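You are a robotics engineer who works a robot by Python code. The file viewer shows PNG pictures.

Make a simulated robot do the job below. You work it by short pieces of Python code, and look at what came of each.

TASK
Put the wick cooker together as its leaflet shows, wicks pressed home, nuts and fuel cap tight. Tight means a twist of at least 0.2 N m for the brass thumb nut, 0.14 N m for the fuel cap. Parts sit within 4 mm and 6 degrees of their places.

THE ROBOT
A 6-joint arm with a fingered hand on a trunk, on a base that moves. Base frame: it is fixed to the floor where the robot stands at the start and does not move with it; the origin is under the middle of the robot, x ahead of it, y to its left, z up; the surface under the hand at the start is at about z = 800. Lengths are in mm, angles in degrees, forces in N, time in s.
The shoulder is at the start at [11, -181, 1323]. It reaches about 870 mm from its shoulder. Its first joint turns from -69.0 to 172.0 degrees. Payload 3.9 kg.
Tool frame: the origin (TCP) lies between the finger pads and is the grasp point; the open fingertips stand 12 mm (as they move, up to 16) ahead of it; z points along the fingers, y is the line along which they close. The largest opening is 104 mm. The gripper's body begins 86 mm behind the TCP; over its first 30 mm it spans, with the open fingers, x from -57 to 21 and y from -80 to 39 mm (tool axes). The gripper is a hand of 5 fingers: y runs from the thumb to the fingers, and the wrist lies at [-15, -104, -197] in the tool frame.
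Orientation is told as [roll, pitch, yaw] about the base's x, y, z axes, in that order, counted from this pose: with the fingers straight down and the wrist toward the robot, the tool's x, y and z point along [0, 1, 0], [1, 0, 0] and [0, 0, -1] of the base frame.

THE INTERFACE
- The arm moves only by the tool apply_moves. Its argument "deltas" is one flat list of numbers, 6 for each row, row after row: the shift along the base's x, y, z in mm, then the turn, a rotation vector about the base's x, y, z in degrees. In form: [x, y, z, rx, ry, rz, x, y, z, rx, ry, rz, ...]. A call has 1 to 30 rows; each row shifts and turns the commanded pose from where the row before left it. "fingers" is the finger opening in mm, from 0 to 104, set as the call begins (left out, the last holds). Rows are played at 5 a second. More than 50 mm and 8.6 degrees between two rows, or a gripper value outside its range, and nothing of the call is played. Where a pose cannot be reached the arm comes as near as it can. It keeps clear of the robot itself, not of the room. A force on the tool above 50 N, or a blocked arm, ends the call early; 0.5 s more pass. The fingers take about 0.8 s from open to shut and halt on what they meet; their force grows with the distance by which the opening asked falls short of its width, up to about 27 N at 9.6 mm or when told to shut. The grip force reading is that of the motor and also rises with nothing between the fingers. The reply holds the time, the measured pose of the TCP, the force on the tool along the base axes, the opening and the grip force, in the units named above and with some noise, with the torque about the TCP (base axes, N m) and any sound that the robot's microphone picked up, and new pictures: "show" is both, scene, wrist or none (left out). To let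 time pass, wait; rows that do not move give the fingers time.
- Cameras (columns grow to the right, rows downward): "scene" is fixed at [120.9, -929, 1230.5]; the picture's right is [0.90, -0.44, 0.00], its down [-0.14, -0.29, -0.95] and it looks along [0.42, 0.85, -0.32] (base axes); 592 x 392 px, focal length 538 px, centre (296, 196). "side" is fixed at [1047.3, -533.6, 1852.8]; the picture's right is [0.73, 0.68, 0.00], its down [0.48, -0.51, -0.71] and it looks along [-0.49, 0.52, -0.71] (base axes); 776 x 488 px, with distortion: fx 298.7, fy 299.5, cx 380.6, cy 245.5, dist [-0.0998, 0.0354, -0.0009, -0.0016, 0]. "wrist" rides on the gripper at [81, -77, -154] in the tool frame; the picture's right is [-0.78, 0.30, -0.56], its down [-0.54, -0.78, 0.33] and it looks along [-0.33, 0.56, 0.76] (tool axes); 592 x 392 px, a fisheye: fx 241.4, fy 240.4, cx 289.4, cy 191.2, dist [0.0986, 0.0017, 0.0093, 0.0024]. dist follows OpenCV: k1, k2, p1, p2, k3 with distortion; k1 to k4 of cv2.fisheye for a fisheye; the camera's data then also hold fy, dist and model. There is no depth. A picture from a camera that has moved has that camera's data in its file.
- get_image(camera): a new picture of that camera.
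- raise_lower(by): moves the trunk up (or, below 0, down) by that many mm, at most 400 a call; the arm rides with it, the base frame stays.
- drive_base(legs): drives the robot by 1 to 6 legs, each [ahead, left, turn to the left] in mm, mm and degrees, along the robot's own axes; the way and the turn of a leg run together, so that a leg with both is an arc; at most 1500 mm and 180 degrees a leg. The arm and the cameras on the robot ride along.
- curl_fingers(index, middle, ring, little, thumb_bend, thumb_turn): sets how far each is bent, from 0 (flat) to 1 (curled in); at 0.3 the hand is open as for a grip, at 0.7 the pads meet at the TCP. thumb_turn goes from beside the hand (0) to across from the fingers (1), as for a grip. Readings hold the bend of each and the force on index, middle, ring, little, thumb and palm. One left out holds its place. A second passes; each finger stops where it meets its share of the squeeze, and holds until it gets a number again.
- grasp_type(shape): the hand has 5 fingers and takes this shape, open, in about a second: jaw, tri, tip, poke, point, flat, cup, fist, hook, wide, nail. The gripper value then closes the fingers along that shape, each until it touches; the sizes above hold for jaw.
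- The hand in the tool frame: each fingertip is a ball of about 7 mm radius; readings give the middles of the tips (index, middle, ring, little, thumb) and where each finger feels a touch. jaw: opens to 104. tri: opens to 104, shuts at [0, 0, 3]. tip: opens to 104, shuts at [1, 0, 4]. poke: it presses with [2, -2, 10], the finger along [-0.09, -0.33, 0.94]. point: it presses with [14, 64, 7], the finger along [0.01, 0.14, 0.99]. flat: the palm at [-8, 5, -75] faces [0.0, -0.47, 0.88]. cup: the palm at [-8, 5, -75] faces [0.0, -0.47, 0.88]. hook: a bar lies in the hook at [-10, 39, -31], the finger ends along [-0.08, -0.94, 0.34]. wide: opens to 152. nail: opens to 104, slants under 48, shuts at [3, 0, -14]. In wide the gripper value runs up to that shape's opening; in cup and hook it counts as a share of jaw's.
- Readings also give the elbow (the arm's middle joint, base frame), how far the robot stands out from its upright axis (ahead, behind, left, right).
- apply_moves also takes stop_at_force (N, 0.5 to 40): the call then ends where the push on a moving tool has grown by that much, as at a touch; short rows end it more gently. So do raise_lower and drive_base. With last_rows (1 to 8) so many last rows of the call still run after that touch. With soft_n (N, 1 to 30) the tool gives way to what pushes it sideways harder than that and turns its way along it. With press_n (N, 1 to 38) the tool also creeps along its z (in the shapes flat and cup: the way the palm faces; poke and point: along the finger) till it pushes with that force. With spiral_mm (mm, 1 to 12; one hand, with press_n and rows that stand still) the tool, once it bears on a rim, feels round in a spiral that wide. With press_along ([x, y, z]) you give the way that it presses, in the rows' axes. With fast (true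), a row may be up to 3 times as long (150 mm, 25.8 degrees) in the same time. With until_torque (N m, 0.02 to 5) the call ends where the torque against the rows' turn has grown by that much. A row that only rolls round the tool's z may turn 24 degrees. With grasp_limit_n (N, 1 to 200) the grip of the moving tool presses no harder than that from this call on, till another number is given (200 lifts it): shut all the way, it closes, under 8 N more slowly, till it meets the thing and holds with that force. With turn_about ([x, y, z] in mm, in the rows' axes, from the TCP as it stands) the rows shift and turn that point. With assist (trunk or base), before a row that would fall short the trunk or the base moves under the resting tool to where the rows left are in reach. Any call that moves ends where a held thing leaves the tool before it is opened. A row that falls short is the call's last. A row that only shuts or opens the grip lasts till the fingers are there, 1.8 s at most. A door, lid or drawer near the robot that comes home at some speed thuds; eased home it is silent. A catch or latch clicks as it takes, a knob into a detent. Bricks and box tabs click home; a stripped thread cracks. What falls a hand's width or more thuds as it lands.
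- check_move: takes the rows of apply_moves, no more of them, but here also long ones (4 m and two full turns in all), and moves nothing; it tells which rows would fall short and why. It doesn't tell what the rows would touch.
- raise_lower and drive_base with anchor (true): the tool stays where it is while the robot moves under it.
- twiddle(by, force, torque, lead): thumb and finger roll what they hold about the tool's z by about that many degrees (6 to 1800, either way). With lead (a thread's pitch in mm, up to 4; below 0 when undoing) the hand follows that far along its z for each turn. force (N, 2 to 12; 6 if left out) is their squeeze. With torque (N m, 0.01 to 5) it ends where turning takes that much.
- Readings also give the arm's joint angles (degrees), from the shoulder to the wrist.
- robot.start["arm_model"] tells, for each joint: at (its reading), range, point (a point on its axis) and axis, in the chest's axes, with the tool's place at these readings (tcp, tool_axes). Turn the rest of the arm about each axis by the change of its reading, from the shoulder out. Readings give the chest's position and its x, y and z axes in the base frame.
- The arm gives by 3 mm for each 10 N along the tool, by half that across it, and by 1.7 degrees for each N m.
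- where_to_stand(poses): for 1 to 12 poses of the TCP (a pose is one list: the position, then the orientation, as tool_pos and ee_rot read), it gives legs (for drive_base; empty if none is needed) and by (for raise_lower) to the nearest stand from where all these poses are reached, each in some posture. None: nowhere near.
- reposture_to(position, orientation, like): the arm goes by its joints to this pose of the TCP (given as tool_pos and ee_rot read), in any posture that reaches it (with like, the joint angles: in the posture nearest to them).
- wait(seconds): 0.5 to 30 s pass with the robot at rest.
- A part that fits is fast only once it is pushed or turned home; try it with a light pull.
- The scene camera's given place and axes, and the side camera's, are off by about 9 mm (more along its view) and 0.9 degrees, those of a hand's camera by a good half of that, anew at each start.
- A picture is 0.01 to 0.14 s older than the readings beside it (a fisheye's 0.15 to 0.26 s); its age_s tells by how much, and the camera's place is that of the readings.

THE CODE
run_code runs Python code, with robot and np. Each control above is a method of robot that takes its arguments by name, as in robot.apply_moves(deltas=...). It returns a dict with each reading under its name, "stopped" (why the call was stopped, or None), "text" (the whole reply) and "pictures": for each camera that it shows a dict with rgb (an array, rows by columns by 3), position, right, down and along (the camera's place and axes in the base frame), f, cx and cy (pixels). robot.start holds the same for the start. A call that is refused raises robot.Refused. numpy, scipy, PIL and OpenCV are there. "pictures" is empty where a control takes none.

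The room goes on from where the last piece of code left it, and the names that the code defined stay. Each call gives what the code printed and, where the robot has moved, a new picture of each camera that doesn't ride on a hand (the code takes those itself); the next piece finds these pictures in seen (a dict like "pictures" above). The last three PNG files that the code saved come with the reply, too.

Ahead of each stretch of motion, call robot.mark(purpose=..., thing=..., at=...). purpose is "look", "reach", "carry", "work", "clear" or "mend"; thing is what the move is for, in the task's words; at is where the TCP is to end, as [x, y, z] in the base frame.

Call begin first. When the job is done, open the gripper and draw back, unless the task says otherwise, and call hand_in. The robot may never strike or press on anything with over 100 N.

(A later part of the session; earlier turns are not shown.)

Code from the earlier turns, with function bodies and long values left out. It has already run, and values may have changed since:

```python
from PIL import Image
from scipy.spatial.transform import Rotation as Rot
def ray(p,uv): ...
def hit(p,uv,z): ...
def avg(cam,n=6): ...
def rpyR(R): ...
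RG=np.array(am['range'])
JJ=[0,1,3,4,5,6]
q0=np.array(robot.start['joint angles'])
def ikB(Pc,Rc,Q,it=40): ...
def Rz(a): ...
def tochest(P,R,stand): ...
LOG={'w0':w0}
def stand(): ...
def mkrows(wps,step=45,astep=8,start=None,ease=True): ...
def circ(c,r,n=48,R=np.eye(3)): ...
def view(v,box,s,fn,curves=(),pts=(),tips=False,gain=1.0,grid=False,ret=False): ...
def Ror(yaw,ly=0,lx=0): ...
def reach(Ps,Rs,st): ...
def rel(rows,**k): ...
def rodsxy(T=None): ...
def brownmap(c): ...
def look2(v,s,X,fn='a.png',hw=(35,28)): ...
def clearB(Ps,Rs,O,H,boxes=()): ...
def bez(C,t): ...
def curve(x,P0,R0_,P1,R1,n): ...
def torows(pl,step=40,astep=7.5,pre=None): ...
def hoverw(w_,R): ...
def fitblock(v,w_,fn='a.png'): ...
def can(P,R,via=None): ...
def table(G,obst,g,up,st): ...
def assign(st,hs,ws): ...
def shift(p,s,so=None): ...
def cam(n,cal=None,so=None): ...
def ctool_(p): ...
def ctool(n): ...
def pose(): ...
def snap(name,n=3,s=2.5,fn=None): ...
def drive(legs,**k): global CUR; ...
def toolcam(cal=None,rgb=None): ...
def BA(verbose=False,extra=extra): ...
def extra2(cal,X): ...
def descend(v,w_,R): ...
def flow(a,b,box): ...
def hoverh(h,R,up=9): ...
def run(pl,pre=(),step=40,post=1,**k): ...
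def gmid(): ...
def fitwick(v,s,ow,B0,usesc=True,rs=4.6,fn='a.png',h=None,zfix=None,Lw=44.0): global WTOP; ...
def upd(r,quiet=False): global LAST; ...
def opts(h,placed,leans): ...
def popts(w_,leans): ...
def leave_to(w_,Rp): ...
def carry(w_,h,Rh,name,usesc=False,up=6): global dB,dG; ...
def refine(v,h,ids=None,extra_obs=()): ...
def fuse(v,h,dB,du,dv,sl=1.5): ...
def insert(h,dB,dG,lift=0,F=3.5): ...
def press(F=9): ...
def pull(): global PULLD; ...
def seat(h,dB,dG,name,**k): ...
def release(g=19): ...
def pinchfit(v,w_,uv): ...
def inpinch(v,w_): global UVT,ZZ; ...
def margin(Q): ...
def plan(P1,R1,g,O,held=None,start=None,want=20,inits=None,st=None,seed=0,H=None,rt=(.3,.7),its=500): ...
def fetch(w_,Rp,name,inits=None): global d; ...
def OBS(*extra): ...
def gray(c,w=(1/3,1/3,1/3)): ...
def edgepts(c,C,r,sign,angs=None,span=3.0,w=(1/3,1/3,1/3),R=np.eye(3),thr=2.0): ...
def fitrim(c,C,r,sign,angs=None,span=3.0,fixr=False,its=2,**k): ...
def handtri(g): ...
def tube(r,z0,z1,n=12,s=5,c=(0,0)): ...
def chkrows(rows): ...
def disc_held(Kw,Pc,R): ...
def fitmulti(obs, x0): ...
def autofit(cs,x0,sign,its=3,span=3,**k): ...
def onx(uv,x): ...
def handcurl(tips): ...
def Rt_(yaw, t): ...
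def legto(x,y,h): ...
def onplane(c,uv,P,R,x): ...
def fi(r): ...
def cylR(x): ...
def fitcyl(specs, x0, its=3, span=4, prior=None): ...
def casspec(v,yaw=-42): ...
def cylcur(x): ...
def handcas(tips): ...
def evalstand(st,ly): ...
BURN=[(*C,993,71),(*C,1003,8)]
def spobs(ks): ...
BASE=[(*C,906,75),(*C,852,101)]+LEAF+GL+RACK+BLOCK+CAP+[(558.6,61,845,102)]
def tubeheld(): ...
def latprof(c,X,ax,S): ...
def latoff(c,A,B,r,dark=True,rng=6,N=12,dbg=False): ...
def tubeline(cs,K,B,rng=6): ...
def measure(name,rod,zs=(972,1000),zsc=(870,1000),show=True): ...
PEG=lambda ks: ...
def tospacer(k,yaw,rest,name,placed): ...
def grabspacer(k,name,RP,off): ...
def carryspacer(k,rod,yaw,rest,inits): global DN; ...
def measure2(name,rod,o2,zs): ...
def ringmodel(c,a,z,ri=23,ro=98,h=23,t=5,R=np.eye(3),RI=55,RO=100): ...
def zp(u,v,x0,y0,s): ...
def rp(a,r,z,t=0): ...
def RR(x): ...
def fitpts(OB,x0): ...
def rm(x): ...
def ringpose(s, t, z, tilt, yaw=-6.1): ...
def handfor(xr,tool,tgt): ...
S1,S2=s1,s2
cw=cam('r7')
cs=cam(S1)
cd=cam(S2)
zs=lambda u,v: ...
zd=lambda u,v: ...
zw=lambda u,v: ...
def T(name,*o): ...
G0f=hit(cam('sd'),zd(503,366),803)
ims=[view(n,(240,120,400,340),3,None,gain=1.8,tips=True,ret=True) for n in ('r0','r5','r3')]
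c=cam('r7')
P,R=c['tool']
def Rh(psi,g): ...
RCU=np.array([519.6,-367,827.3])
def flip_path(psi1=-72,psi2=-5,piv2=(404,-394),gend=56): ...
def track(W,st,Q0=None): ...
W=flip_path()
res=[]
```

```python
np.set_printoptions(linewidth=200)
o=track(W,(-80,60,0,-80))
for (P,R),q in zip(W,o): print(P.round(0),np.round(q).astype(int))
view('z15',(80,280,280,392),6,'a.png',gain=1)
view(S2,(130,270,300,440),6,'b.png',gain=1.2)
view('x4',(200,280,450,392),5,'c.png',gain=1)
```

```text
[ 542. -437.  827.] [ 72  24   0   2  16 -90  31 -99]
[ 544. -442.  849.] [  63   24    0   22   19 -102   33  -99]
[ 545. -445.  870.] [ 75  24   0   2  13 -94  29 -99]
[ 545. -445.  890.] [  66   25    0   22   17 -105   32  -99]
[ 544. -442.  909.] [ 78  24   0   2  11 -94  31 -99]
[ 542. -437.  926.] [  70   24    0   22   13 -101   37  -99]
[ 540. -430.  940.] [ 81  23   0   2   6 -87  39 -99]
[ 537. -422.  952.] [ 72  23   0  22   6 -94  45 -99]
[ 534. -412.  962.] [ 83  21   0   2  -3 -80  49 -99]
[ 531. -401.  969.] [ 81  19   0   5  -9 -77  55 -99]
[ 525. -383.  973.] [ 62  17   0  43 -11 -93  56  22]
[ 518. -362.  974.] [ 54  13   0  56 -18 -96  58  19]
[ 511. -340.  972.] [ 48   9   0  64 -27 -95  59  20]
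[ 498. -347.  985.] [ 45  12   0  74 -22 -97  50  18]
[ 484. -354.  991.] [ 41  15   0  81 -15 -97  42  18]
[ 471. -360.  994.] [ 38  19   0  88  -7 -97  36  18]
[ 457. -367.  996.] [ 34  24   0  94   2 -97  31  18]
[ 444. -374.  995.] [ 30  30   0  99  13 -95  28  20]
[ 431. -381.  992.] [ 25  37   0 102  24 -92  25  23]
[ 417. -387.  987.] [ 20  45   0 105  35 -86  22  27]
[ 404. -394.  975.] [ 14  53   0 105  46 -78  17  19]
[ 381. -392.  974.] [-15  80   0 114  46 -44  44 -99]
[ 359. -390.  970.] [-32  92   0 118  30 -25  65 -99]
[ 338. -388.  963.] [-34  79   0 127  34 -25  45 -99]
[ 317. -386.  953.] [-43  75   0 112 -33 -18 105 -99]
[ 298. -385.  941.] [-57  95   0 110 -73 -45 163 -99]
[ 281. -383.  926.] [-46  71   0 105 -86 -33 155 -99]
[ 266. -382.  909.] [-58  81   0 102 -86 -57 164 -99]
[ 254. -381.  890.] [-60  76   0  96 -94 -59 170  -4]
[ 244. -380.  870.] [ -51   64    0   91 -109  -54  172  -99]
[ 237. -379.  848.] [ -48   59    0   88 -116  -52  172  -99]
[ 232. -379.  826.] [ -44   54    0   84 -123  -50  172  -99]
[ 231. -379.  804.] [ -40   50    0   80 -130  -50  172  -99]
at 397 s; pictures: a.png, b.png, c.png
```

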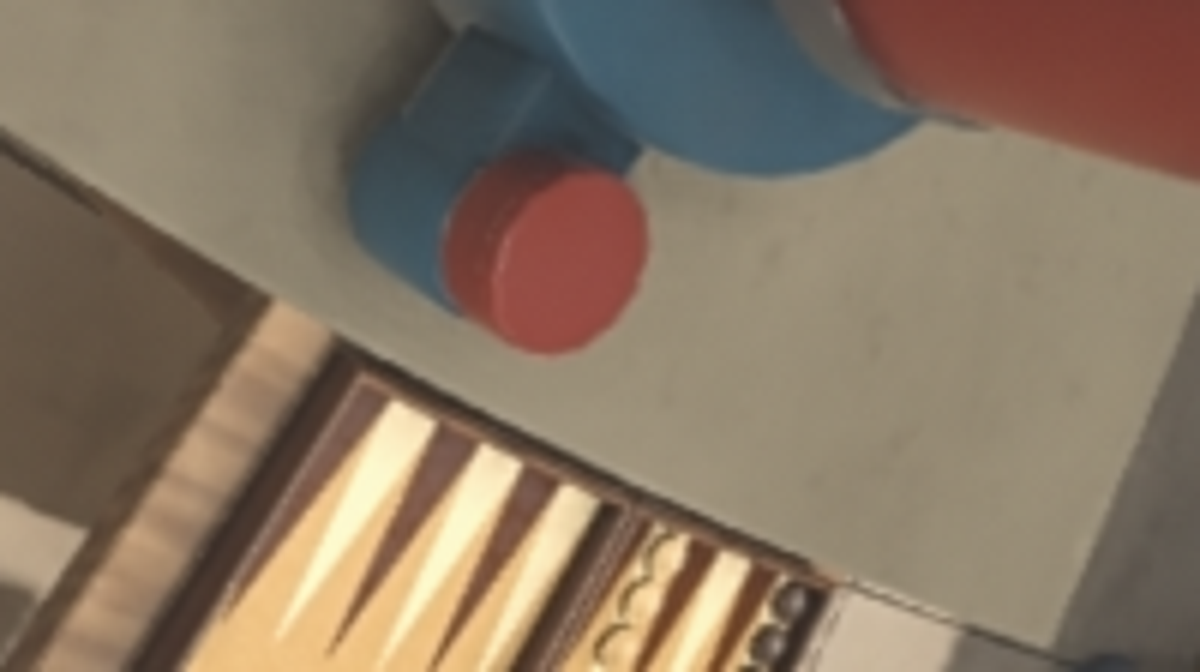

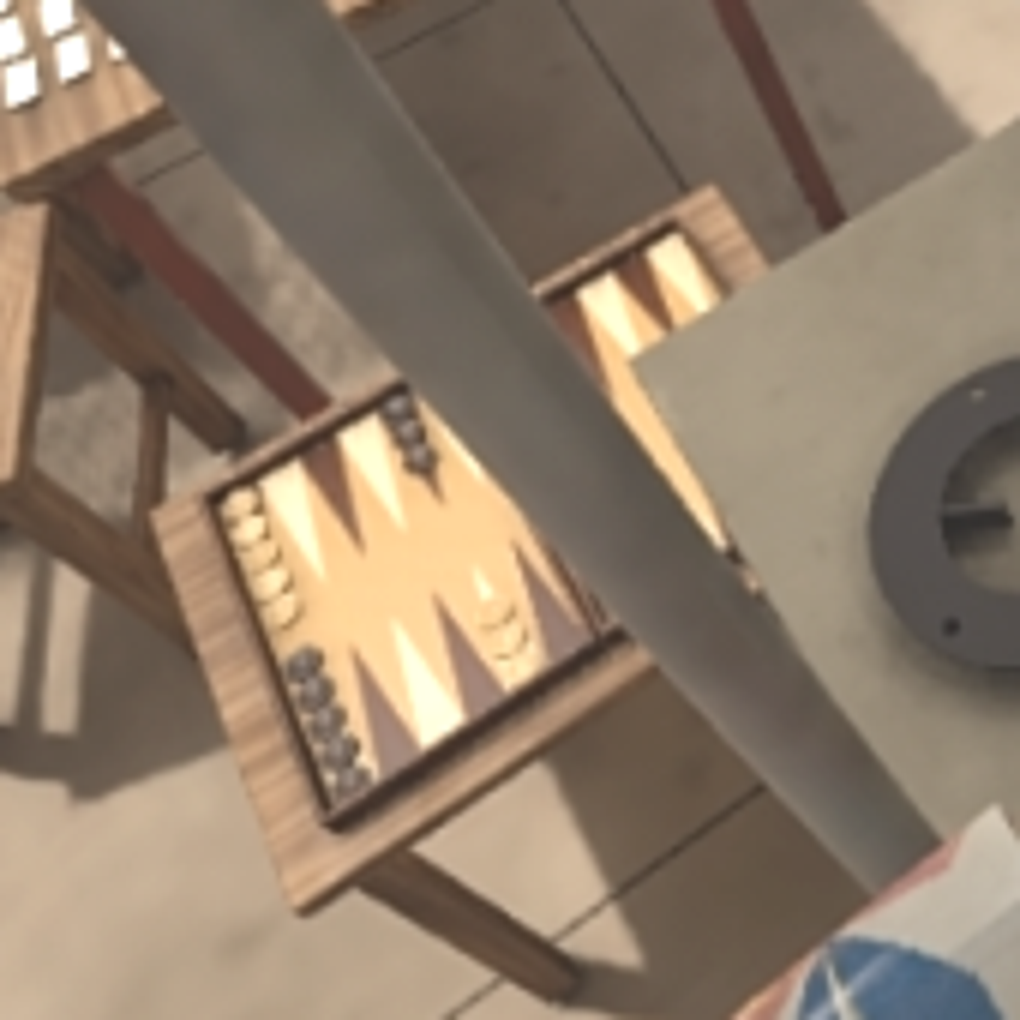

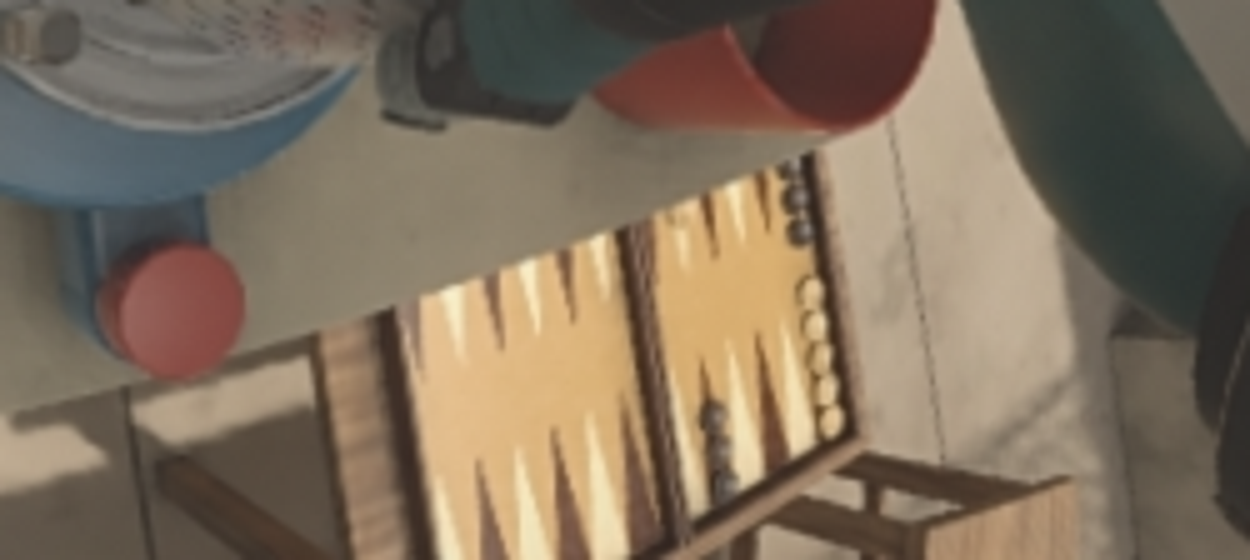

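```python
def flipQ(psi1=-11.6,psi2=-95,piv2=(415,-352),a0=38,a1=34,slide=70,rg=74):
    u1=Rz(psi1)@[1,0,0]; u2=Rz(psi2)@[1,0,0]; W=[]; L=97+rg
    piv1=np.r_[RCU[:2]+u1[:2]*97,801]
    for th in np.linspace(0,90,13):
        t=np.radians(th); sl=slide*min(1,th/70)
        hz=max(L*np.sin(t)+25.5*np.cos(t),(L+3)*np.sin(t)+2.5*np.cos(t))
        P=piv1-u1*(sl+L*np.cos(t)-25.5*np.sin(t))+[0,0,hz]
        al=max(a0,np.hypot(a0*(1-th/90),th)); W.append((P,Rh(psi1,90-al)))
    Pv=W[-1][0]; P2=np.r_[piv2,801+100+rg]
    for l in np.linspace(0,1,9)[1:]:
        W.append((Pv*(1-l)+P2*l+[0,0,22*np.sin(np.pi*l)**.6 if l<1 else 0],Rh(psi1*(1-l)+psi2*l,0)))
    for th in np.linspace(90,0,13)[1:]:
        t=np.radians(th); P=np.r_[piv2,801]+u2*(100+rg)*np.cos(t)+[0,0,(100+rg)*np.sin(t)+2.5*np.cos(t)]
        al=max(a1,np.hypot(a1*(1-th/90),th)); W.append((P,Rh(psi2,-(90-al))))
    return W
def track2(W,st,k=12):
    a=track(W[k:],st); b=track(W[:k+1][::-1],st,a[0,:7]); return np.r_[b[::-1][:-1],a]
for piv2 in ((415,-352),(340,-345)):
  W=flipQ(piv2=piv2); res=[]
  for x in (-140,-100,-60,-20):
    for y in (0,40,80,120,160):
      for dz in (0,-60,-120,-180):
        o=track2(W,(x,y,0,dz)); res.append((o[:,7].min(),(o[:,7]<0).sum(),np.abs(o[:,5]).min(),np.abs(np.diff(o[:,4])).max(),x,y,dz))
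  for r_ in sorted(res,key=lambda r:-min(r[0],r[2])+r[1])[:8]: print(np.round(r_).astype(int))
  b=sorted(res,key=lambda r:-min(r[0],r[2])+r[1])[0]
  o=track2(W,(b[4],b[5],0,b[6]))
  for (P,R),q in list(zip(W,o))[::2]: print(P.round(0),np.round(q).astype(int))
```

```text
[-99   6  10  68 -60   0   0]
[ -99    7    7   75 -140    0  -60]
[-99   7  14  55 -20   0   0]
[-99   7  17  35 -20   0 -60]
[ -99    8    7   81 -100    0    0]
[ -99    8   10   62 -100    0  -60]
[ -99    8    9   69 -100   40  -60]
[-99   8  13  49 -60   0 -60]
[ 447. -352.  826.] [  -3   25    0   64 -153  -25  172  -99]
[ 445. -352.  870.] [  -7   27    0   74 -140  -20  170    2]
[ 453. -353.  909.] [  -7   29    0   80 -124  -15  155   17]
[ 470. -357.  940.] [ -4  18   0  92 -31 -16  51  21]
[ 494. -362.  962.] [  6  19   0  99  -1 -41  22  23]
[ 527. -368.  973.] [ 21  19   0  91   8 -61  13  27]
[ 571. -378.  975.] [ 41  16   0  66  10 -71   5  31]
[ 532. -371.  993.] [ 35  13   0  79  -6 -81  27  26]
[ 493. -365.  997.] [ 32   8   0  84 -20 -91  46  21]
[ 454. -358.  993.] [  30    5    0   85  -31 -101   62   14]
[ 415. -352.  975.] [  29    3    0   84  -37 -110   80    5]
[ 411. -397.  970.] [  29   17    0   86   -8 -115   83    0]
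[ 407. -439.  953.] [  28   30    0   81   20 -110   87    5]
[ 404. -475.  926.] [  31   37    0   66   37 -102   82   13]
[ 402. -502.  890.] [ 48  37   0  29  38 -91  62  24]
[ 400. -519.  848.] [ 44  36   0  29  42 -92  57 -99]
[ 400. -525.  804.] [ 40  34   0  29  42 -90  54 -99]
[-99   5  14  55 -20   0   0]
[-99   6  13  49 -60   0 -60]
[ -99    7   10   62 -100    0  -60]
[ -99    7    1   60 -100   80    0]
[-99   7  10  68 -60   0   0]
[-99   7  12  44 -60  40 -60]
[ -99    7   16   36  -60   40 -120]
[ -99    8   15   39  -60    0 -120]
[ 447. -352.  826.] [ -10   26    0   70 -147  -27  172  -99]
[ 445. -352.  870.] [ -14   29    0   79 -134  -23  166    6]
[ 453. -353.  909.] [ -15   31    0   86 -118  -19  152   20]
[ 470. -357.  940.] [-11  22   0  97 -41 -16  65  25]
[ 494. -362.  962.] [ -2  22   0 106  -2 -41  27  25]
[ 527. -368.  973.] [ 13  22   0 100   9 -63  16  28]
[ 571. -378.  975.] [ 33  19   0  80  12 -76   8  31]
[ 513. -369.  993.] [ 25  16   0  95  -3 -88  29  25]
[ 456. -361.  997.] [ 19  11   0 104 -18 -99  45  16]
[ 398. -353.  993.] [  15    6    0  108  -31 -109   59    6]
[ 340. -345.  975.] [  11    4    0  110  -38 -115   75  -99]
[ 336. -390.  970.] [   7   27    0  116    6 -115   95  -99]
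[ 332. -432.  953.] [  -4   56    0  113   49 -102  113   13]
[ 329. -468.  926.] [ -8  64   0  99  69 -85 103   8]
[ 327. -495.  890.] [  1  58   0  80  74 -87  85  14]
[ 325. -512.  848.] [ 10  50   0  62  68 -88  72  22]
[ 325. -518.  804.] [ 20  44   0  45  60 -85  62  28]
at 397 s; pictures: none, as the robot has not moved
```

```python
def flipP(psi1=-72,psi2=0,cen=(425,-435),a0=35,gend=40,slide=95,rg=74,n=13):
    u1=Rz(psi1)@[1,0,0]; u2=Rz(psi2)@[1,0,0]; W=[]; L=97+rg
    piv1=np.r_[RCU[:2]-u1[:2]*97,801]; piv2=np.array(cen)+u2[:2]*100
    for th in np.linspace(0,90,n):
        t=np.radians(th); sl=slide*min(1,th/70)
        hz=max(L*np.sin(t)+26*np.cos(t),(L+3)*np.sin(t)+2.5*np.cos(t))
        P=piv1+u1*(sl+L*np.cos(t)-26*np.sin(t))+[0,0,hz]
        al=max(a0,np.hypot(a0*(1-th/90),th)); W.append((P,Rh(psi1,-(90-al))))
    Pv=W[-1][0]; P2=np.r_[piv2,801+100+rg]
    for l in np.linspace(0,1,9)[1:]:
        W.append((Pv*(1-l)+P2*l+[0,0,16*np.sin(np.pi*l)**.6 if l<1 else 0],Rh(psi1*(1-l)+psi2*l,0)))
    for th in np.linspace(90,6,n)[1:]:
        t=np.radians(th); P=np.r_[piv2,801]-u2*(100+rg)*np.cos(t)+[0,0,(100+rg)*np.sin(t)+2.5*np.cos(t)]
        W.append((P,Rh(psi2,min(gend,0.7*(90-th)))))
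    return W
def trackB(W,sts,k=12):
    out={}; 
    def step(P,R,Q):
        PR=[tochest(P,R,s) for s in sts]; Q,e=ikB(np.array([a for a,b in PR]),np.array([b for a,b in PR]),Q,it=25); return Q,np.where(e<1,margin(Q),-99)
    Q=np.tile(q0,(len(sts),1)); Q[:,6]=np.clip(13-rpyR(W[k][1])[2],-160,160); Q,_=step(*W[k],Q); Qk=Q
    for rng_ in (range(k,len(W)),range(k,-1,-1)):
        Q=Qk
        for i in rng_:
            Q,m=step(*W[i],Q); out[i]=np.c_[Q,m]
    return np.array([out[i] for i in range(len(W))])
sts=[(x,y,h,dz) for x in (-100,-60,-20) for y in (-10,30,70,120) for h in (0,-20) for dz in (0,-60,-120,-180)]
for psi1 in (-72,-100):
  for psi2 in (-40,-20,0,20,40):
    W=flipP(psi1,psi2); o=trackB(W,sts)
    sc=np.minimum(o[:,:,7].min(0),np.abs(o[:,:,5]).min(0)-12)-(o[:,:,7]<0).sum(0); b=int(np.argmax(sc))
    print(psi1,psi2,sts[b],'margin %.0f'%o[:,b,7].min(),'nfail',(o[:,b,7]<0).sum(),'min j6 %.0f'%np.abs(o[:,b,5]).min(),'argmin',o[:,b,7].argmin())
```

```text
-72 -40 (-20, -10, 0, -60) margin -99 nfail 6 min j6 40 argmin 0
-72 -20 (-20, -10, 0, -60) margin -99 nfail 6 min j6 26 argmin 0
-72 0 (-60, 70, 0, 0) margin -99 nfail 9 min j6 0 argmin 0
-72 20 (-60, -10, 0, 0) margin -99 nfail 8 min j6 20 argmin 0
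-72 40 (-60, -10, 0, -60) margin -99 nfail 8 min j6 51 argmin 0
-100 -40 (-20, -10, 0, -60) margin -99 nfail 3 min j6 40 argmin 8
-100 -20 (-20, -10, 0, -60) margin -99 nfail 3 min j6 26 argmin 8
-100 0 (-20, -10, 0, 0) margin -99 nfail 6 min j6 1 argmin 0
-100 20 (-60, -10, 0, 0) margin -99 nfail 6 min j6 20 argmin 0
-100 40 (-60, -10, 0, -60) margin -99 nfail 5 min j6 51 argmin 0
at 397 s; pictures: none, as the robot has not moved
```

```python
sts=[(x,y,h,dz) for x in (-180,-140,-100,-60,-20,0) for y in (-10,40,90,140,200) for h in (0,) for dz in (30,0,-60,-120,-180,-260)]
SC={}
for psi1 in (-72,-90,-105,-155,-170,175,160):
    W=flipP(psi1,0)[:13]; o=trackB(W,sts); sc=o[:,:,7].min(0); SC[psi1]=sc; b=np.argsort(-sc)[:4]
    print(psi1,[(sts[i],int(sc[i])) for i in b],np.round(o[[0,6,12],b[0],:7]).astype(int).tolist())
for psi2 in (-60,-40,-20,20,40,60):
    W=flipP(-72,psi2)[20:]; o=trackB(W,sts,k=0); sc=np.minimum(o[:,:,7].min(0),np.abs(o[:,:,5]).min(0)-8); SC[('l',psi2)]=sc; b=np.argsort(-sc)[:4]
    print('lay',psi2,[(sts[i],int(sc[i])) for i in b],np.round(o[[0,6,12],b[0],:7]).astype(int).tolist())
for a in (-72,-90,-105,-155,-170,175,160):
    print(a,[(p,sts[int(np.argmax(np.minimum(SC[a],SC[('l',p)])))],int(np.minimum(SC[a],SC[('l',p)]).max())) for p in (-60,-40,-20,20,40,60)])
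```

```text
-72 [((-180, -10, 0, 30), -99), ((-180, -10, 0, 0), -99), ((-180, -10, 0, -60), -99), ((-180, -10, 0, -120), -99)] [[57, 16, 0, 22, 18, -92, 40], [64, 15, 0, 22, 9, -88, 49], [60, 1, 0, 22, -35, -71, 79]]
-90 [((-180, -10, 0, 30), -99), ((-180, -10, 0, 0), -99), ((-180, -10, 0, -60), -99), ((-180, -10, 0, -120), -99)] [[55, 18, 0, 22, 23, -87, 58], [64, 16, 0, 22, 10, -87, 67], [61, 0, 0, 22, -35, -82, 94]]
-105 [((0, -10, 0, 0), 1), ((-180, -10, 0, 30), -99), ((-180, -10, 0, -60), -99), ((-180, -10, 0, 0), -99)] [[44, 29, 0, 28, 39, -81, 76], [34, 30, 0, 70, 31, -106, 96], [41, 0, 0, 63, -38, -110, 94]]
-155 [((-180, -10, 0, 30), -99), ((-180, -10, 0, 0), -99), ((-180, -10, 0, -60), -99), ((-180, -10, 0, -120), -99)] [[47, 16, 0, 26, 24, -61, 135], [64, 14, 0, 16, 9, -77, 140], [75, 3, 0, 2, -13, -105, 151]]
-170 [((-180, -10, 0, 30), -99), ((-180, -10, 0, 0), -99), ((-180, -10, 0, -60), -99), ((-180, -10, 0, -120), -99)] [[52, 12, 0, 14, 17, -51, 152], [56, 12, 0, 32, 8, -84, 160], [76, 4, 0, 2, -7, -105, 161]]
175 [((-180, -10, 0, 30), -99), ((-180, -10, 0, 0), -99), ((-180, -10, 0, -60), -99), ((-180, -10, 0, -120), -99)] [[42, 8, 0, 32, 7, -57, -172], [53, 9, 0, 37, 6, -86, -172], [77, 6, 0, 2, 0, -105, -172]]
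160 [((-180, -10, 0, 30), -99), ((-180, -10, 0, 0), -99), ((-180, -10, 0, -60), -99), ((-180, -10, 0, -120), -99)] [[46, 4, 0, 25, -3, -54, -161], [56, 6, 0, 33, 2, -84, -165], [78, 8, 0, 2, 4, -105, -172]]
lay -60 [((-60, 140, 0, -180), 28), ((-60, 140, 0, -120), 25), ((-20, 140, 0, -60), 25), ((0, 200, 0, 0), 23)] [[65, 38, 0, 44, -1, -81, 29], [14, 40, 0, 102, -16, -81, 60], [-1, 26, 0, 97, -47, -65, 78]]
lay -40 [((-100, 90, 0, -120), 30), ((-100, 90, 0, -180), 29), ((-60, 90, 0, -60), 28), ((0, 90, 0, 30), 26)] [[62, 32, 0, 42, 5, -72, 16], [7, 38, 0, 101, -11, -60, 55], [-8, 28, 0, 91, -51, -40, 86]]
lay -20 [((-140, -10, 0, -180), 25), ((-100, -10, 0, -180), 23), ((-140, -10, 0, -260), 23), ((-140, 40, 0, -180), 20)] [[67, 21, 0, 50, 7, -81, 4], [14, 33, 0, 111, 5, -64, 32], [-9, 28, 0, 106, -28, -33, 58]]
lay 20 [((-140, -10, 0, 0), 25), ((-100, -10, 0, 30), 21), ((-100, -10, 0, 0), 18), ((-140, -10, 0, -60), 17)] [[59, 20, 0, 36, 33, -67, -40], [11, 44, 0, 80, 86, -38, -47], [13, 41, 0, 47, 134, -47, -105]]
lay 40 [((-140, -10, 0, -120), 18), ((-100, -10, 0, -60), 16), ((-140, -10, 0, -180), 12), ((-100, -10, 0, -120), 9)] [[64, 22, 0, 49, 40, -92, -49], [28, 51, 0, 73, 100, -66, -58], [29, 48, 0, 41, 120, -74, -94]]
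lay 60 [((-20, -10, 0, -180), 0), ((0, -10, 0, -120), -1), ((0, -10, 0, -180), -8), ((-180, -10, 0, 30), -99)] [[44, 39, 0, 96, 75, -111, -35], [15, 72, 0, 78, 133, -78, -72], [25, 58, 0, 43, 127, -97, -95]]
-72 [(-60, (-180, -10, 0, 30), -99), (-40, (-180, -10, 0, 30), -99), (-20, (-180, -10, 0, 30), -99), (20, (-180, -10, 0, 30), -99), (40, (-180, -10, 0, 30), -99), (60, (-180, -10, 0, 30), -99)]
-90 [(-60, (-180, -10, 0, 30), -99), (-40, (-180, -10, 0, 30), -99), (-20, (-180, -10, 0, 30), -99), (20, (-180, -10, 0, 30), -99), (40, (-180, -10, 0, 30), -99), (60, (-180, -10, 0, 30), -99)]
-105 [(-60, (0, -10, 0, 0), 1), (-40, (0, -10, 0, 0), 1), (-20, (0, -10, 0, 0), 1), (20, (-180, -10, 0, 30), -99), (40, (0, -10, 0, 0), 1), (60, (-180, -10, 0, 30), -99)]
-155 [(-60, (-180, -10, 0, 30), -99), (-40, (-180, -10, 0, 30), -99), (-20, (-180, -10, 0, 30), -99), (20, (-180, -10, 0, 30), -99), (40, (-180, -10, 0, 30), -99), (60, (-180, -10, 0, 30), -99)]
-170 [(-60, (-180, -10, 0, 30), -99), (-40, (-180, -10, 0, 30), -99), (-20, (-180, -10, 0, 30), -99), (20, (-180, -10, 0, 30), -99), (40, (-180, -10, 0, 30), -99), (60, (-180, -10, 0, 30), -99)]
175 [(-60, (-180, -10, 0, 30), -99), (-40, (-180, -10, 0, 30), -99), (-20, (-180, -10, 0, 30), -99), (20, (-180, -10, 0, 30), -99), (40, (-180, -10, 0, 30), -99), (60, (-180, -10, 0, 30), -99)]
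160 [(-60, (-180, -10, 0, 30), -99), (-40, (-180, -10, 0, 30), -99), (-20, (-180, -10, 0, 30), -99), (20, (-180, -10, 0, 30), -99), (40, (-180, -10, 0, 30), -99), (60, (-180, -10, 0, 30), -99)]
at 397 s; pictures: none, as the robot has not moved
```

```python
x0,y0,h0,_=stand()
box=lambda a,b,c_,d,z:np.array([[x0+a,y0+c_,z],[x0+b,y0+c_,z],[x0+b,y0+d,z],[x0+a,y0+d,z],[x0+a,y0+c_,z]])
cur=[box(-200,130,-165,165,z) for z in (400,800,1000)]+[circ([x0,y0,z],300) for z in (0,250)]
tab=np.array([[237,-497,801],[330,560,801]])
view(S1,(0,0,200,392),2.6,'a.png',curves=cur+[tab],gain=1.5)
view(S2,(280,20,450,300),3.6,'b.png',curves=cur+[tab],gain=1.6)
ims=[view(n,(0,0,592,392),1.0,None,gain=1.2,ret=True) for n in ('w0','w1','w2','u1','x1','y1')]
Wd=Image.new('RGB',(592*3,392*2)); [Wd.paste(im,(592*(i%3),392*(i//3))) for i,im in enumerate(ims)]; Wd.save('c.png')
print(robot.start['stands out'])
```

```text
[553.0, 284.0, 284.0, 402.0]
at 397 s; pictures: a.png, b.png, c.png
```

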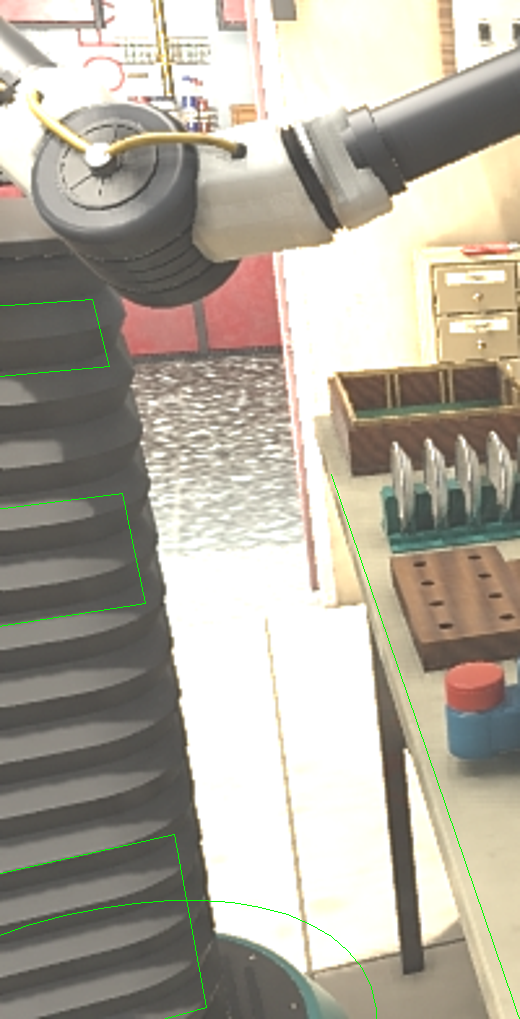

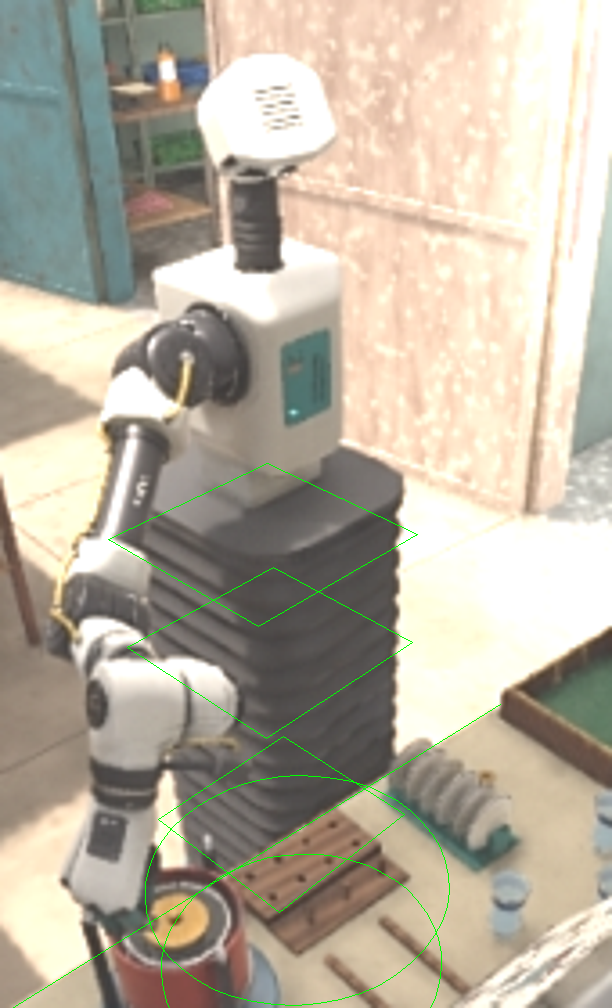

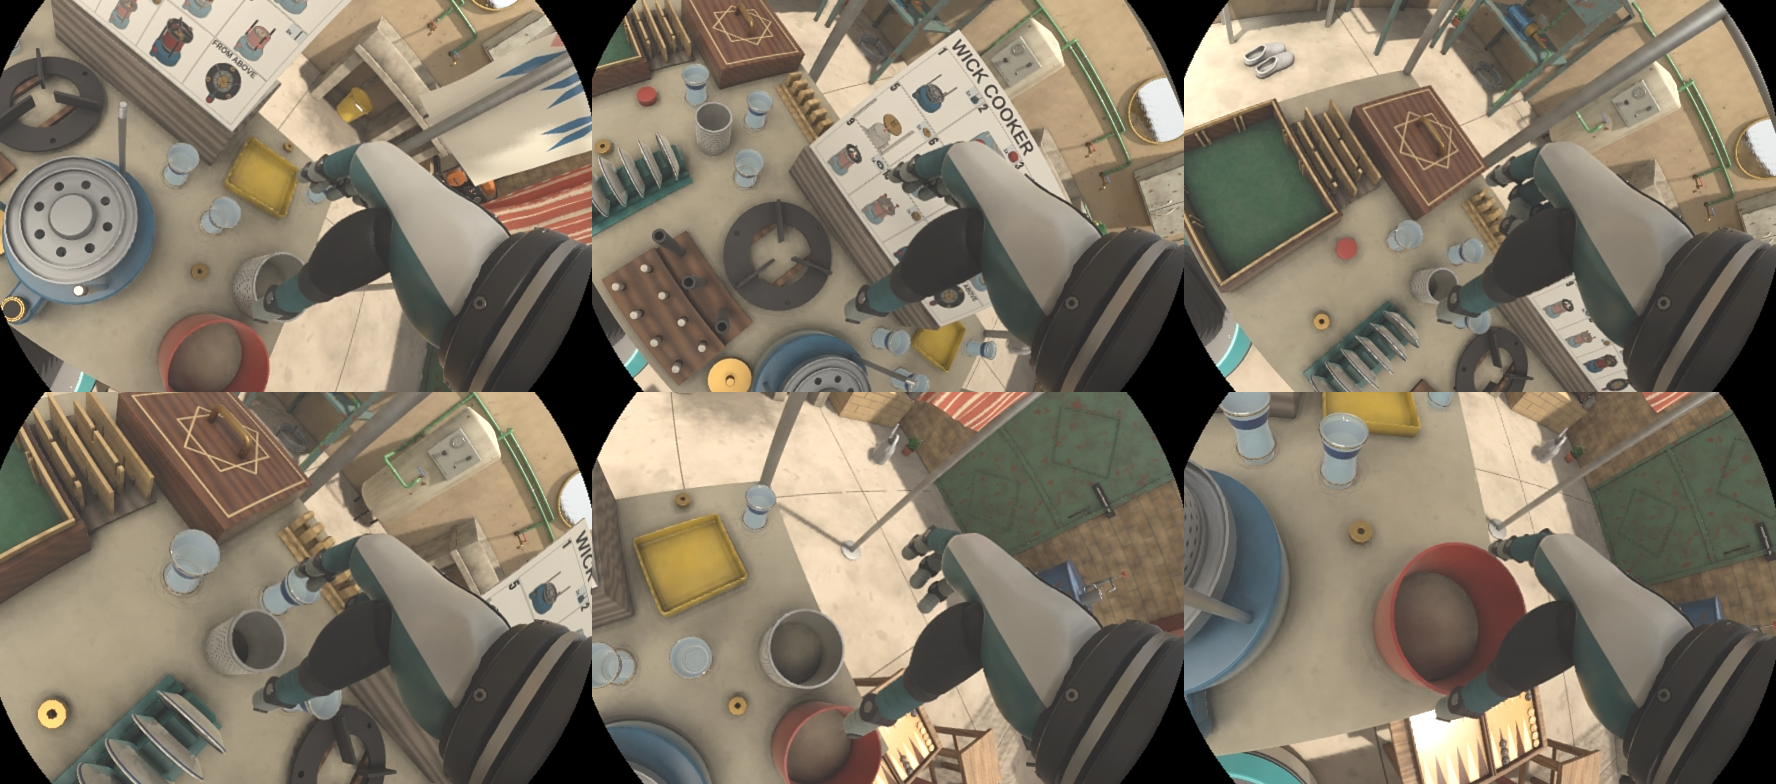

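```python
def edgex(y): return 246+0.088*(y+407)
def bodyclear(x,y,h):
    pts=np.array([[sx*(160-60)+60*np.cos(a),sy*(168-60)+60*np.sin(a),0] for sx in(1,-1.3) for sy in (1,-1) for a in np.linspace(0,2*np.pi,24)])@Rz(h).T+[x,y,0]
    return (edgex(pts[:,1])-pts[:,0]).min()
sts=[(x,y,h,dz) for x in (-60,-20,20,45,70) for y in (0,50,100,160) for h in (-5,15,30,45) for dz in (30,0,-60,-120) if bodyclear(x,y,h)>25]
print(len(sts))
SC={}
for psi1,sl in ((-72,150),(-90,150),(-105,150),(-160,150),(175,120)):
    W=flipP(psi1,0,slide=sl)[:13]; o=trackB(W,sts); sc=o[:,:,7].min(0); SC[psi1]=sc; b=np.argsort(-sc)[:4]
    print(psi1,W[-1][0].round(0),[(sts[i],int(sc[i])) for i in b],np.round(o[[0,6,12],b[0],:7]).astype(int).tolist())
for psi2 in (-60,-45,-30,30):
    W=flipP(-72,psi2)[20:]; o=trackB(W,sts,k=0); sc=np.minimum(o[:,:,7].min(0),np.abs(o[:,:,5]).min(0)-8); SC[('l',psi2)]=sc; b=np.argsort(-sc)[:4]
    print('lay',psi2,[(sts[i],int(sc[i])) for i in b],np.round(o[[0,6,12],b[0],:7]).astype(int).tolist())
for a in (-72,-90,-105,-160,175):
    print(a,[(p,sts[int(np.argmax(np.minimum(SC[a],SC[('l',p)])))],int(np.minimum(SC[a],SC[('l',p)]).max())) for p in (-60,-45,-30,30)])
```

```text
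280
-72 [ 528. -393.  975.] [((-60, 0, -5, 30), -99), ((-60, 0, -5, 0), -99), ((-60, 0, -5, -60), -99), ((-60, 0, -5, -120), -99)] [[53, 16, 0, 26, 20, -92, 41], [61, 16, 0, 26, 11, -90, 46], [45, 2, 0, 49, -32, -79, 68]]
-90 [ 520. -394.  975.] [((45, 0, 15, 30), 1), ((45, 160, 30, 30), -99), ((45, 160, 30, 0), -99), ((45, 160, 30, -60), -99)] [[24, 45, 0, 35, 59, -80, 64], [-2, 64, 0, 77, 70, -83, 93], [8, 33, 0, 98, -4, -113, 97]]
-105 [ 513. -393.  975.] [((45, 0, -5, 30), 5), ((20, 0, -5, 0), 4), ((70, 0, -5, 30), 2), ((70, 50, -5, 0), 2)] [[43, 26, 0, 27, 37, -79, 72], [31, 30, 0, 69, 31, -102, 90], [33, 2, 0, 71, -36, -106, 89]]
-160 [ 494. -376.  975.] [((-60, 0, -5, 30), -99), ((-60, 0, -5, 0), -99), ((-60, 0, -5, -60), -99), ((-60, 0, -5, -120), -99)] [[21, 17, 0, 67, 25, -74, 147], [25, 19, 0, 84, 20, -105, 154], [63, 2, 0, 22, -15, -115, 150]]
175 [ 523. -367.  975.] [((-60, 0, -5, 30), -99), ((-60, 0, -5, 0), -99), ((-60, 0, -5, -60), -99), ((-60, 0, -5, -120), -99)] [[17, 8, 0, 74, 8, -73, -172], [26, 9, 0, 85, 9, -106, -172], [73, 4, 0, 6, -1, -106, -172]]
lay -60 [((20, 160, -5, -60), 25), ((-20, 160, -5, -120), 25), ((45, 160, -5, 0), 23), ((70, 160, -5, 30), 23)] [[39, 41, 0, 61, 11, -75, 35], [-3, 38, 0, 99, -24, -65, 74], [-10, 23, 0, 83, -63, -50, 101]]
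lay -45 [((-20, 100, -5, -120), 28), ((45, 100, -5, 0), 27), ((20, 100, -5, -60), 25), ((45, 100, -5, 30), 25)] [[47, 34, 0, 67, 10, -83, 23], [-1, 39, 0, 111, -13, -65, 59], [-15, 26, 0, 99, -53, -44, 86]]
lay -30 [((-20, 50, -5, -120), 23), ((70, 0, -5, 0), 22), ((70, 0, -5, 30), 21), ((-20, 0, -5, -120), 21)] [[43, 31, 0, 78, 16, -87, 15], [-10, 46, 0, 118, -6, -55, 59], [-24, 33, 0, 103, -56, -31, 94]]
lay 30 [((-60, 0, -5, 0), 22), ((-20, 0, -5, 30), 19), ((-20, 0, -5, 0), 14), ((-60, 50, -5, -60), 14)] [[42, 21, 0, 68, 42, -83, -40], [7, 49, 0, 81, 104, -48, -64], [19, 42, 0, 35, 128, -68, -110]]
-72 [(-60, (-60, 0, -5, 30), -99), (-45, (-60, 0, -5, 30), -99), (-30, (-60, 0, -5, 30), -99), (30, (-60, 0, -5, 30), -99)]
-90 [(-60, (-60, 0, -5, 30), -99), (-45, (-60, 0, -5, 30), -99), (-30, (-60, 0, -5, 30), -99), (30, (-60, 0, -5, 30), -99)]
-105 [(-60, (45, 0, -5, 30), 3), (-45, (45, 0, -5, 30), 5), (-30, (45, 0, -5, 30), 5), (30, (45, 0, -5, 30), 5)]
-160 [(-60, (-60, 0, -5, 30), -99), (-45, (-60, 0, -5, 30), -99), (-30, (-60, 0, -5, 30), -99), (30, (-60, 0, -5, 30), -99)]
175 [(-60, (-60, 0, -5, 30), -99), (-45, (-60, 0, -5, 30), -99), (-30, (-60, 0, -5, 30), -99), (30, (-60, 0, -5, 30), -99)]
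at 397 s; pictures: none, as the robot has not moved
```

```python
cx1=cam('x1')
print('pole foot',hit(cx1,np.array([258,158.]),10).round(0))
def vline(obs):
    A=[];b=[]
    for c,uv in obs:
        d=ray(c,np.array(uv,float)); n=np.array([-d[1],d[0]]); n/=np.linalg.norm(n); A.append(n); b.append(n@np.array(c['position'])[:2])
    return np.linalg.lstsq(np.array(A),np.array(b),rcond=None)[0].round(0)
print('pole1',vline([(cx1,(330,80)),(cw,(750/2.2,90/2.2)),(cam('z15'),(540,209))]))
print('pole2',vline([(cx1,(185,50)),(cw,(560/2.2,25/2.2)),(cam('x4'),(360,72))]))
from scipy.interpolate import PchipInterpolator as PC
RINGP=np.array([rp(a,r_,z) for a in range(0,360,6) for r_ in (100,78,56) for z in (-2.5,2.5)]+[rp(a,r_,25.5) for a in (60,180,300) for r_ in range(21,98,8)])
def ringat(P,psi,th,a_rel,rg=74):
    # ring frame: +z = supports side. th=0 upside down, 90 hanging, 180 upright. gripped direction = ring angle a_rel
    u=Rz(psi)@[1,0,0]; t=np.radians(th); e=u*np.cos(t)+np.array([0,0,np.sin(t)]); n=u*np.sin(t)-np.array([0,0,np.cos(t)])
    M=np.c_[e,np.cross(n,e),n]@Rz(-a_rel); return RINGP@M.T+(P-e*rg),M,P-e*rg
X,M,cc=ringat(np.r_[RCU[:2]+(Rz(-105)@[74,0,0])[:2],827.3],-105,0,33.1)
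print([np.degrees(np.arctan2(*(M@rp(a,1,0))[1::-1])).round(1) for a in (0,120,240)])
def settle(P,psi,side,a_rel=33.1):
    for th in (np.arange(90,-1,-1) if side<0 else np.arange(90,181,1)):
        X,M,cc=ringat(P,psi,th,a_rel)
        if X[:,2].min()>=800.7: break
    return th,X
KF=np.array([[500.4,-438.5,827.5,-105,-55],[501,-441,870,-104,-53],[503,-445,915,-100,-45],[504,-451,950,-88,-28],[505,-464,977,-68,-8],[505,-478,990,-46,4],[500,-486,985,-32,10]])
def spl(KF,n):
    s=np.arange(len(KF)); return PC(s,KF)(np.linspace(0,s[-1],n))
def laydown(piv,psi,L=174,th0=80,th1=8,n=13,gend=40,g0=10):
    u=Rz(psi)@[1,0,0]; out=[]
    for th in np.linspace(th0,th1,n):
        t=np.radians(th); P=np.r_[piv,801]-u*L*np.cos(t)+[0,0,L*np.sin(t)+2.5*np.cos(t)]
        out.append(np.r_[P,psi,min(gend,g0+0.75*(th0-th))])
    return np.array(out)
K=np.r_[spl(KF,19),laydown((510,-490),-30)]
W=[(k[:3],Rh(k[3],k[4])) for k in K]
GLS=np.array([np.array([586,-240,821])+l*np.array([66,-36,30]) for l in np.linspace(0,1,8)])
for i,k in enumerate(K):
    th,X=settle(k[:3],k[3],-1 if i<18 else 1)
    dn=clearB(np.zeros((1,3)),np.eye(3)[None],[(466,-322,813,13)],np.c_[X,0*X[:,0]])[0]
    dg=np.linalg.norm(X[:,None]-GLS,axis=2).min()-27
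    dt=clearB(np.zeros((1,3)),np.eye(3)[None],[(636,y,824,7) for y in range(-410,-280,6)],np.c_[X,0*X[:,0]])[0]
    dh=clearB(np.array([W[i][0]]),np.array([W[i][1]]),BASE[:2]+BURN+rodsxy()+[(299,-129,882,24),(733,-479,880,27)],handtri(10))[0]
    if i%2==0: print(i,k.round(0),'th',th,'nut %.0f glass %.0f tray %.0f hand %.0f'%(dn,dg,dt,dh),'low',X[X[:,2].argmin()].round(0))
sts=[(x,y,h,dz) for x in (0,20,45,70) for y in (-10,20,50,80) for h in (-15,-5,5) for dz in (30,0,-30,-60) if bodyclear(x,y,h)>25]
o=trackB(W,sts); sc=np.minimum(o[:,:,7].min(0),np.abs(o[:,:,5]).min(0)-8); b=np.argsort(-sc)[:8]; print([(sts[i],int(sc[i])) for i in b]); print(np.round(o[::2,b[0]]).astype(int))
```

```text
pole foot [  824. -1270.    10.]
pole1 [ 483. -148.]
pole2 [ 804. -524.]
[np.float64(-71.9), np.float64(168.1), np.float64(48.1)]
0 [ 500. -438.  828. -105.  -55.] th 0 nut 12 glass 17 tray 10 hand 171 low [ 506. -383.  802.]
2 [ 501. -440.  856. -104.  -54.] th 11 nut 17 glass 21 tray 14 hand 186 low [ 488. -288.  802.]
4 [ 502. -442.  885. -103.  -51.] th 23 nut 9 glass 32 tray 20 hand 192 low [ 482. -304.  802.]
6 [ 503. -445.  915. -100.  -45.] th 38 nut -0 glass 56 tray 27 hand 191 low [ 471. -334.  801.]
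8 [ 504. -449.  939.  -93.  -34.] th 52 nut 8 glass 84 tray 38 hand 193 low [ 514. -344.  801.]
10 [ 504. -455.  960.  -82.  -21.] th 65 nut 48 glass 105 tray 51 hand 198 low [ 500. -383.  802.]
12 [ 505. -464.  977.  -68.   -8.] th 90 nut 131 glass 136 tray 56 hand 203 low [ 509. -460.  803.]
14 [ 505. -474.  988.  -53.    1.] th 90 nut 130 glass 132 tray 68 hand 203 low [ 508. -469.  814.]
16 [ 504. -481.  990.  -41.    7.] th 90 nut 124 glass 134 tray 78 hand 192 low [ 506. -476.  816.]
18 [ 500. -486.  985.  -32.   10.] th 90 nut 114 glass 139 tray 89 hand 176 low [ 501. -480.  811.]
20 [ 468. -466.  969.  -30.   14.] th 106 nut 105 glass 136 tray 88 hand 131 low [ 510. -484.  801.]
22 [ 439. -449.  956.  -30.   24.] th 118 nut 93 glass 135 tray 94 hand 88 low [ 511. -484.  801.]
24 [ 413. -434.  936.  -30.   32.] th 130 nut 78 glass 134 tray 99 hand 71 low [ 511. -485.  801.]
26 [ 391. -421.  910.  -30.   40.] th 142 nut 60 glass 132 tray 103 hand 80 low [ 511. -485.  801.]
28 [ 375. -412.  880.  -30.   40.] th 154 nut 41 glass 131 tray 105 hand 90 low [ 511. -485.  801.]
30 [ 364. -406.  846.  -30.   40.] th 166 nut 21 glass 130 tray 107 hand 92 low [ 512. -485.  801.]
[((20, -10, 5, 30), 12), ((70, 20, -5, 30), 11), ((45, -10, 5, 30), 11), ((45, -10, -5, 30), 11), ((70, 50, -5, 0), 9), ((20, -10, -5, 0), 9), ((45, 20, -5, 0), 9), ((0, -10, 5, 0), 9)]
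[[  29   35    0   42   49  -81   81   34]
 [  25   37    0   53   51  -85   86   30]
 [  23   39    0   62   50  -90   91   25]
 [  22   39    0   69   44  -95   93   20]
 [  23   37    0   75   32 -101   88   14]
 [  22   33    0   82   16 -102   79   13]
 [  17   32    0   90    5  -97   67   18]
 [   9   37    0   98    5  -86   59   29]
 [   0   43    0  102    8  -73   57   29]
 [  -8   49    0  104   11  -61   57   23]
 [ -20   51    0  109    0  -54   68   21]
 [ -29   46    0  110  -22  -48   82   26]
 [ -33   38    0  105  -48  -42   99   33]
 [ -35   33    0   97  -74  -40  119   31]
 [ -35   29    0   92  -83  -38  127   31]
 [ -33   26    0   86  -93  -38  135   29]]
at 397 s; pictures: none, as the robot has not moved
```

```python
robot.mark(purpose='mend',thing='top ring',at=[500.4,-438.5,827.5])
r=drive([legto(48,15,-5)]); print(r['stands out'],r['joint angles'])
p=snap('f0')
view('f0',(0,0,592,392),2,'a.png',gain=1.2)
st=stand(); o=trackB(W,[st]); print(np.round(o[::3,0]).astype(int))
```

```text
t 400.3 P [449.1, -636.4, 1047.9] rpy [-0.3, 10.6, -72.8] F [-0.2, 0.2, 0.4] M [0.05, 0.03, 0.04] gap 0.0 gf 20.0 heard None stop 
(46.4, 19.3, -5.1, 0.40000000000009095)
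[497.0, 310.0, 284.0, 678.0] [32.6, 47.1, 0.0, 75.6, 19.6, -96.5, 50.8]
[[  41   28    0   35   39  -85   74   30]
 [  36   30    0   51   40  -94   81   21]
 [  35   30    0   63   33 -102   83   13]
 [  34   25    0   73   13 -106   73    9]
 [  27   22    0   86   -4  -98   54   17]
 [  17   29    0   97    3  -83   41   32]
 [   7   37    0  102   13  -68   36   35]
 [ -12   40    0  112   -1  -54   51   32]
 [ -26   35    0  108  -37  -36   79   36]
 [ -31   33    0   98  -75  -30  116   35]
 [ -31   29    0   90  -93  -29  132   32]]
at 400 s; pictures: scene, side, a.png
```

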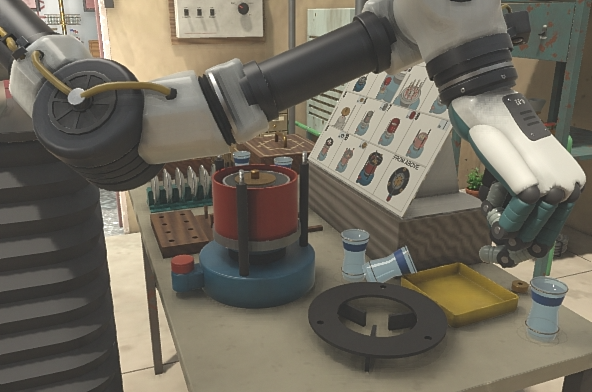

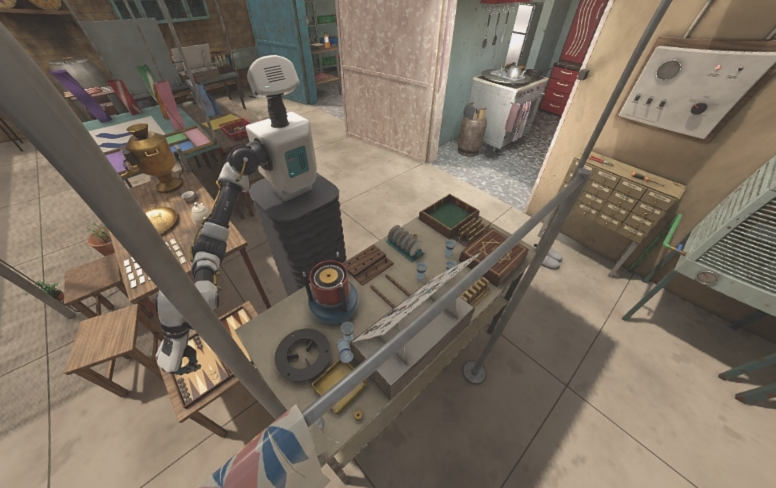

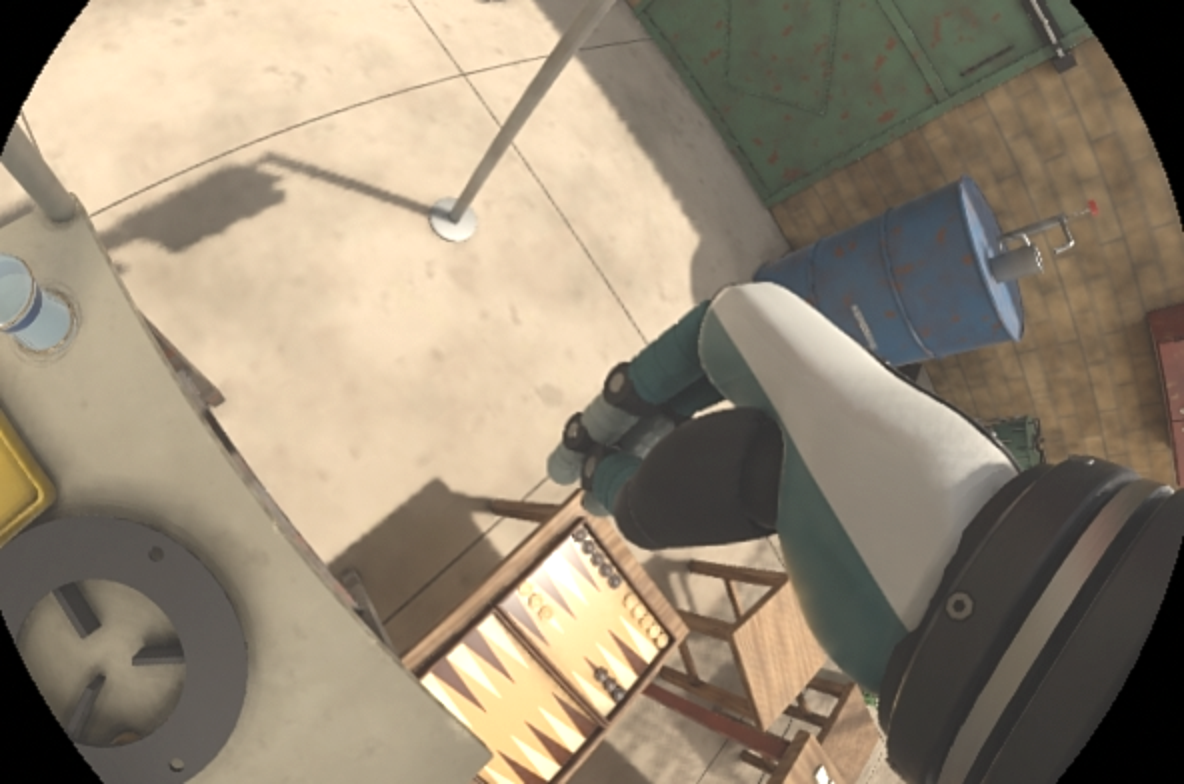

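```python
u1=Rz(-105)@[1,0,0]; R1=Rh(-105,-55)
Pp=np.r_[RCU[:2]+u1[:2]*116,833]
P0,R0c=pose()
Rm=Rot.from_rotvec(Rot.from_matrix(R1@R0c.T).as_rotvec()*0.65).as_matrix()@R0c
wps=[([472,-535,905],Rm),(Pp+[-2,-7,14],R1),(Pp,R1)]
rows=mkrows(wps,36,7,ease=True); print(len(rows),chkrows(rows))
if chkrows(rows).startswith('every'):
    r=rel(list(rows)+[[0]*6]*2,fingers=28); fi(r)
    p=snap('f1'); s1=avg('scene',6)
    def ringU(c,z=829.8): 
        M=ringat(np.zeros(3),-105,0,33.1)[1]; return [k@M.T+np.r_[c[:2],z-5] for k in ringmodel([0,0],0,0,ri=21,ro=97.5,RI=56)]+[circ(np.r_[c[:2],z],100,n=72),circ(np.r_[c[:2],z],56)]
    view('f1',(0,0,592,392),2,'a.png',curves=ringU(RCU),gain=1.4,tips=True)
    P,R=pose(); tp=[P+R@np.array(t) for t in r['fingertips']]
    view(s1,(340,240,500,392),6,'b.png',curves=ringU(RCU),pts=[[t] for t in tp],gain=1.5)
```

```text
10 every row is in reach
t 403.5 P [488.3, -480.4, 831.6] rpy [-0.5, 55.0, -105.4] F [0.6, 1.0, 2.0] M [-0.02, 0.01, 0.0] gap 26.3 gf 0.1 heard None stop 
  tips [[9.5, 21.1, 3.7], [-7.5, 20.3, 4.2], [-24.9, -6.5, -55.2], [-36.4, -9.0, -61.6], [-0.6, -22.2, 3.2]] 
  f [0.0, 1.6, 0.0, 0.0, 0.0, 0.1] touch [None, [-8.1, 41.1, -1.9], None, None, None] bend [0.59, 0.6, 0.95, 0.96, 0.6, 1.0] meanF [-0.19, 0.62, 1.11]
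at 404 s; pictures: scene, side, a.png, b.png
```

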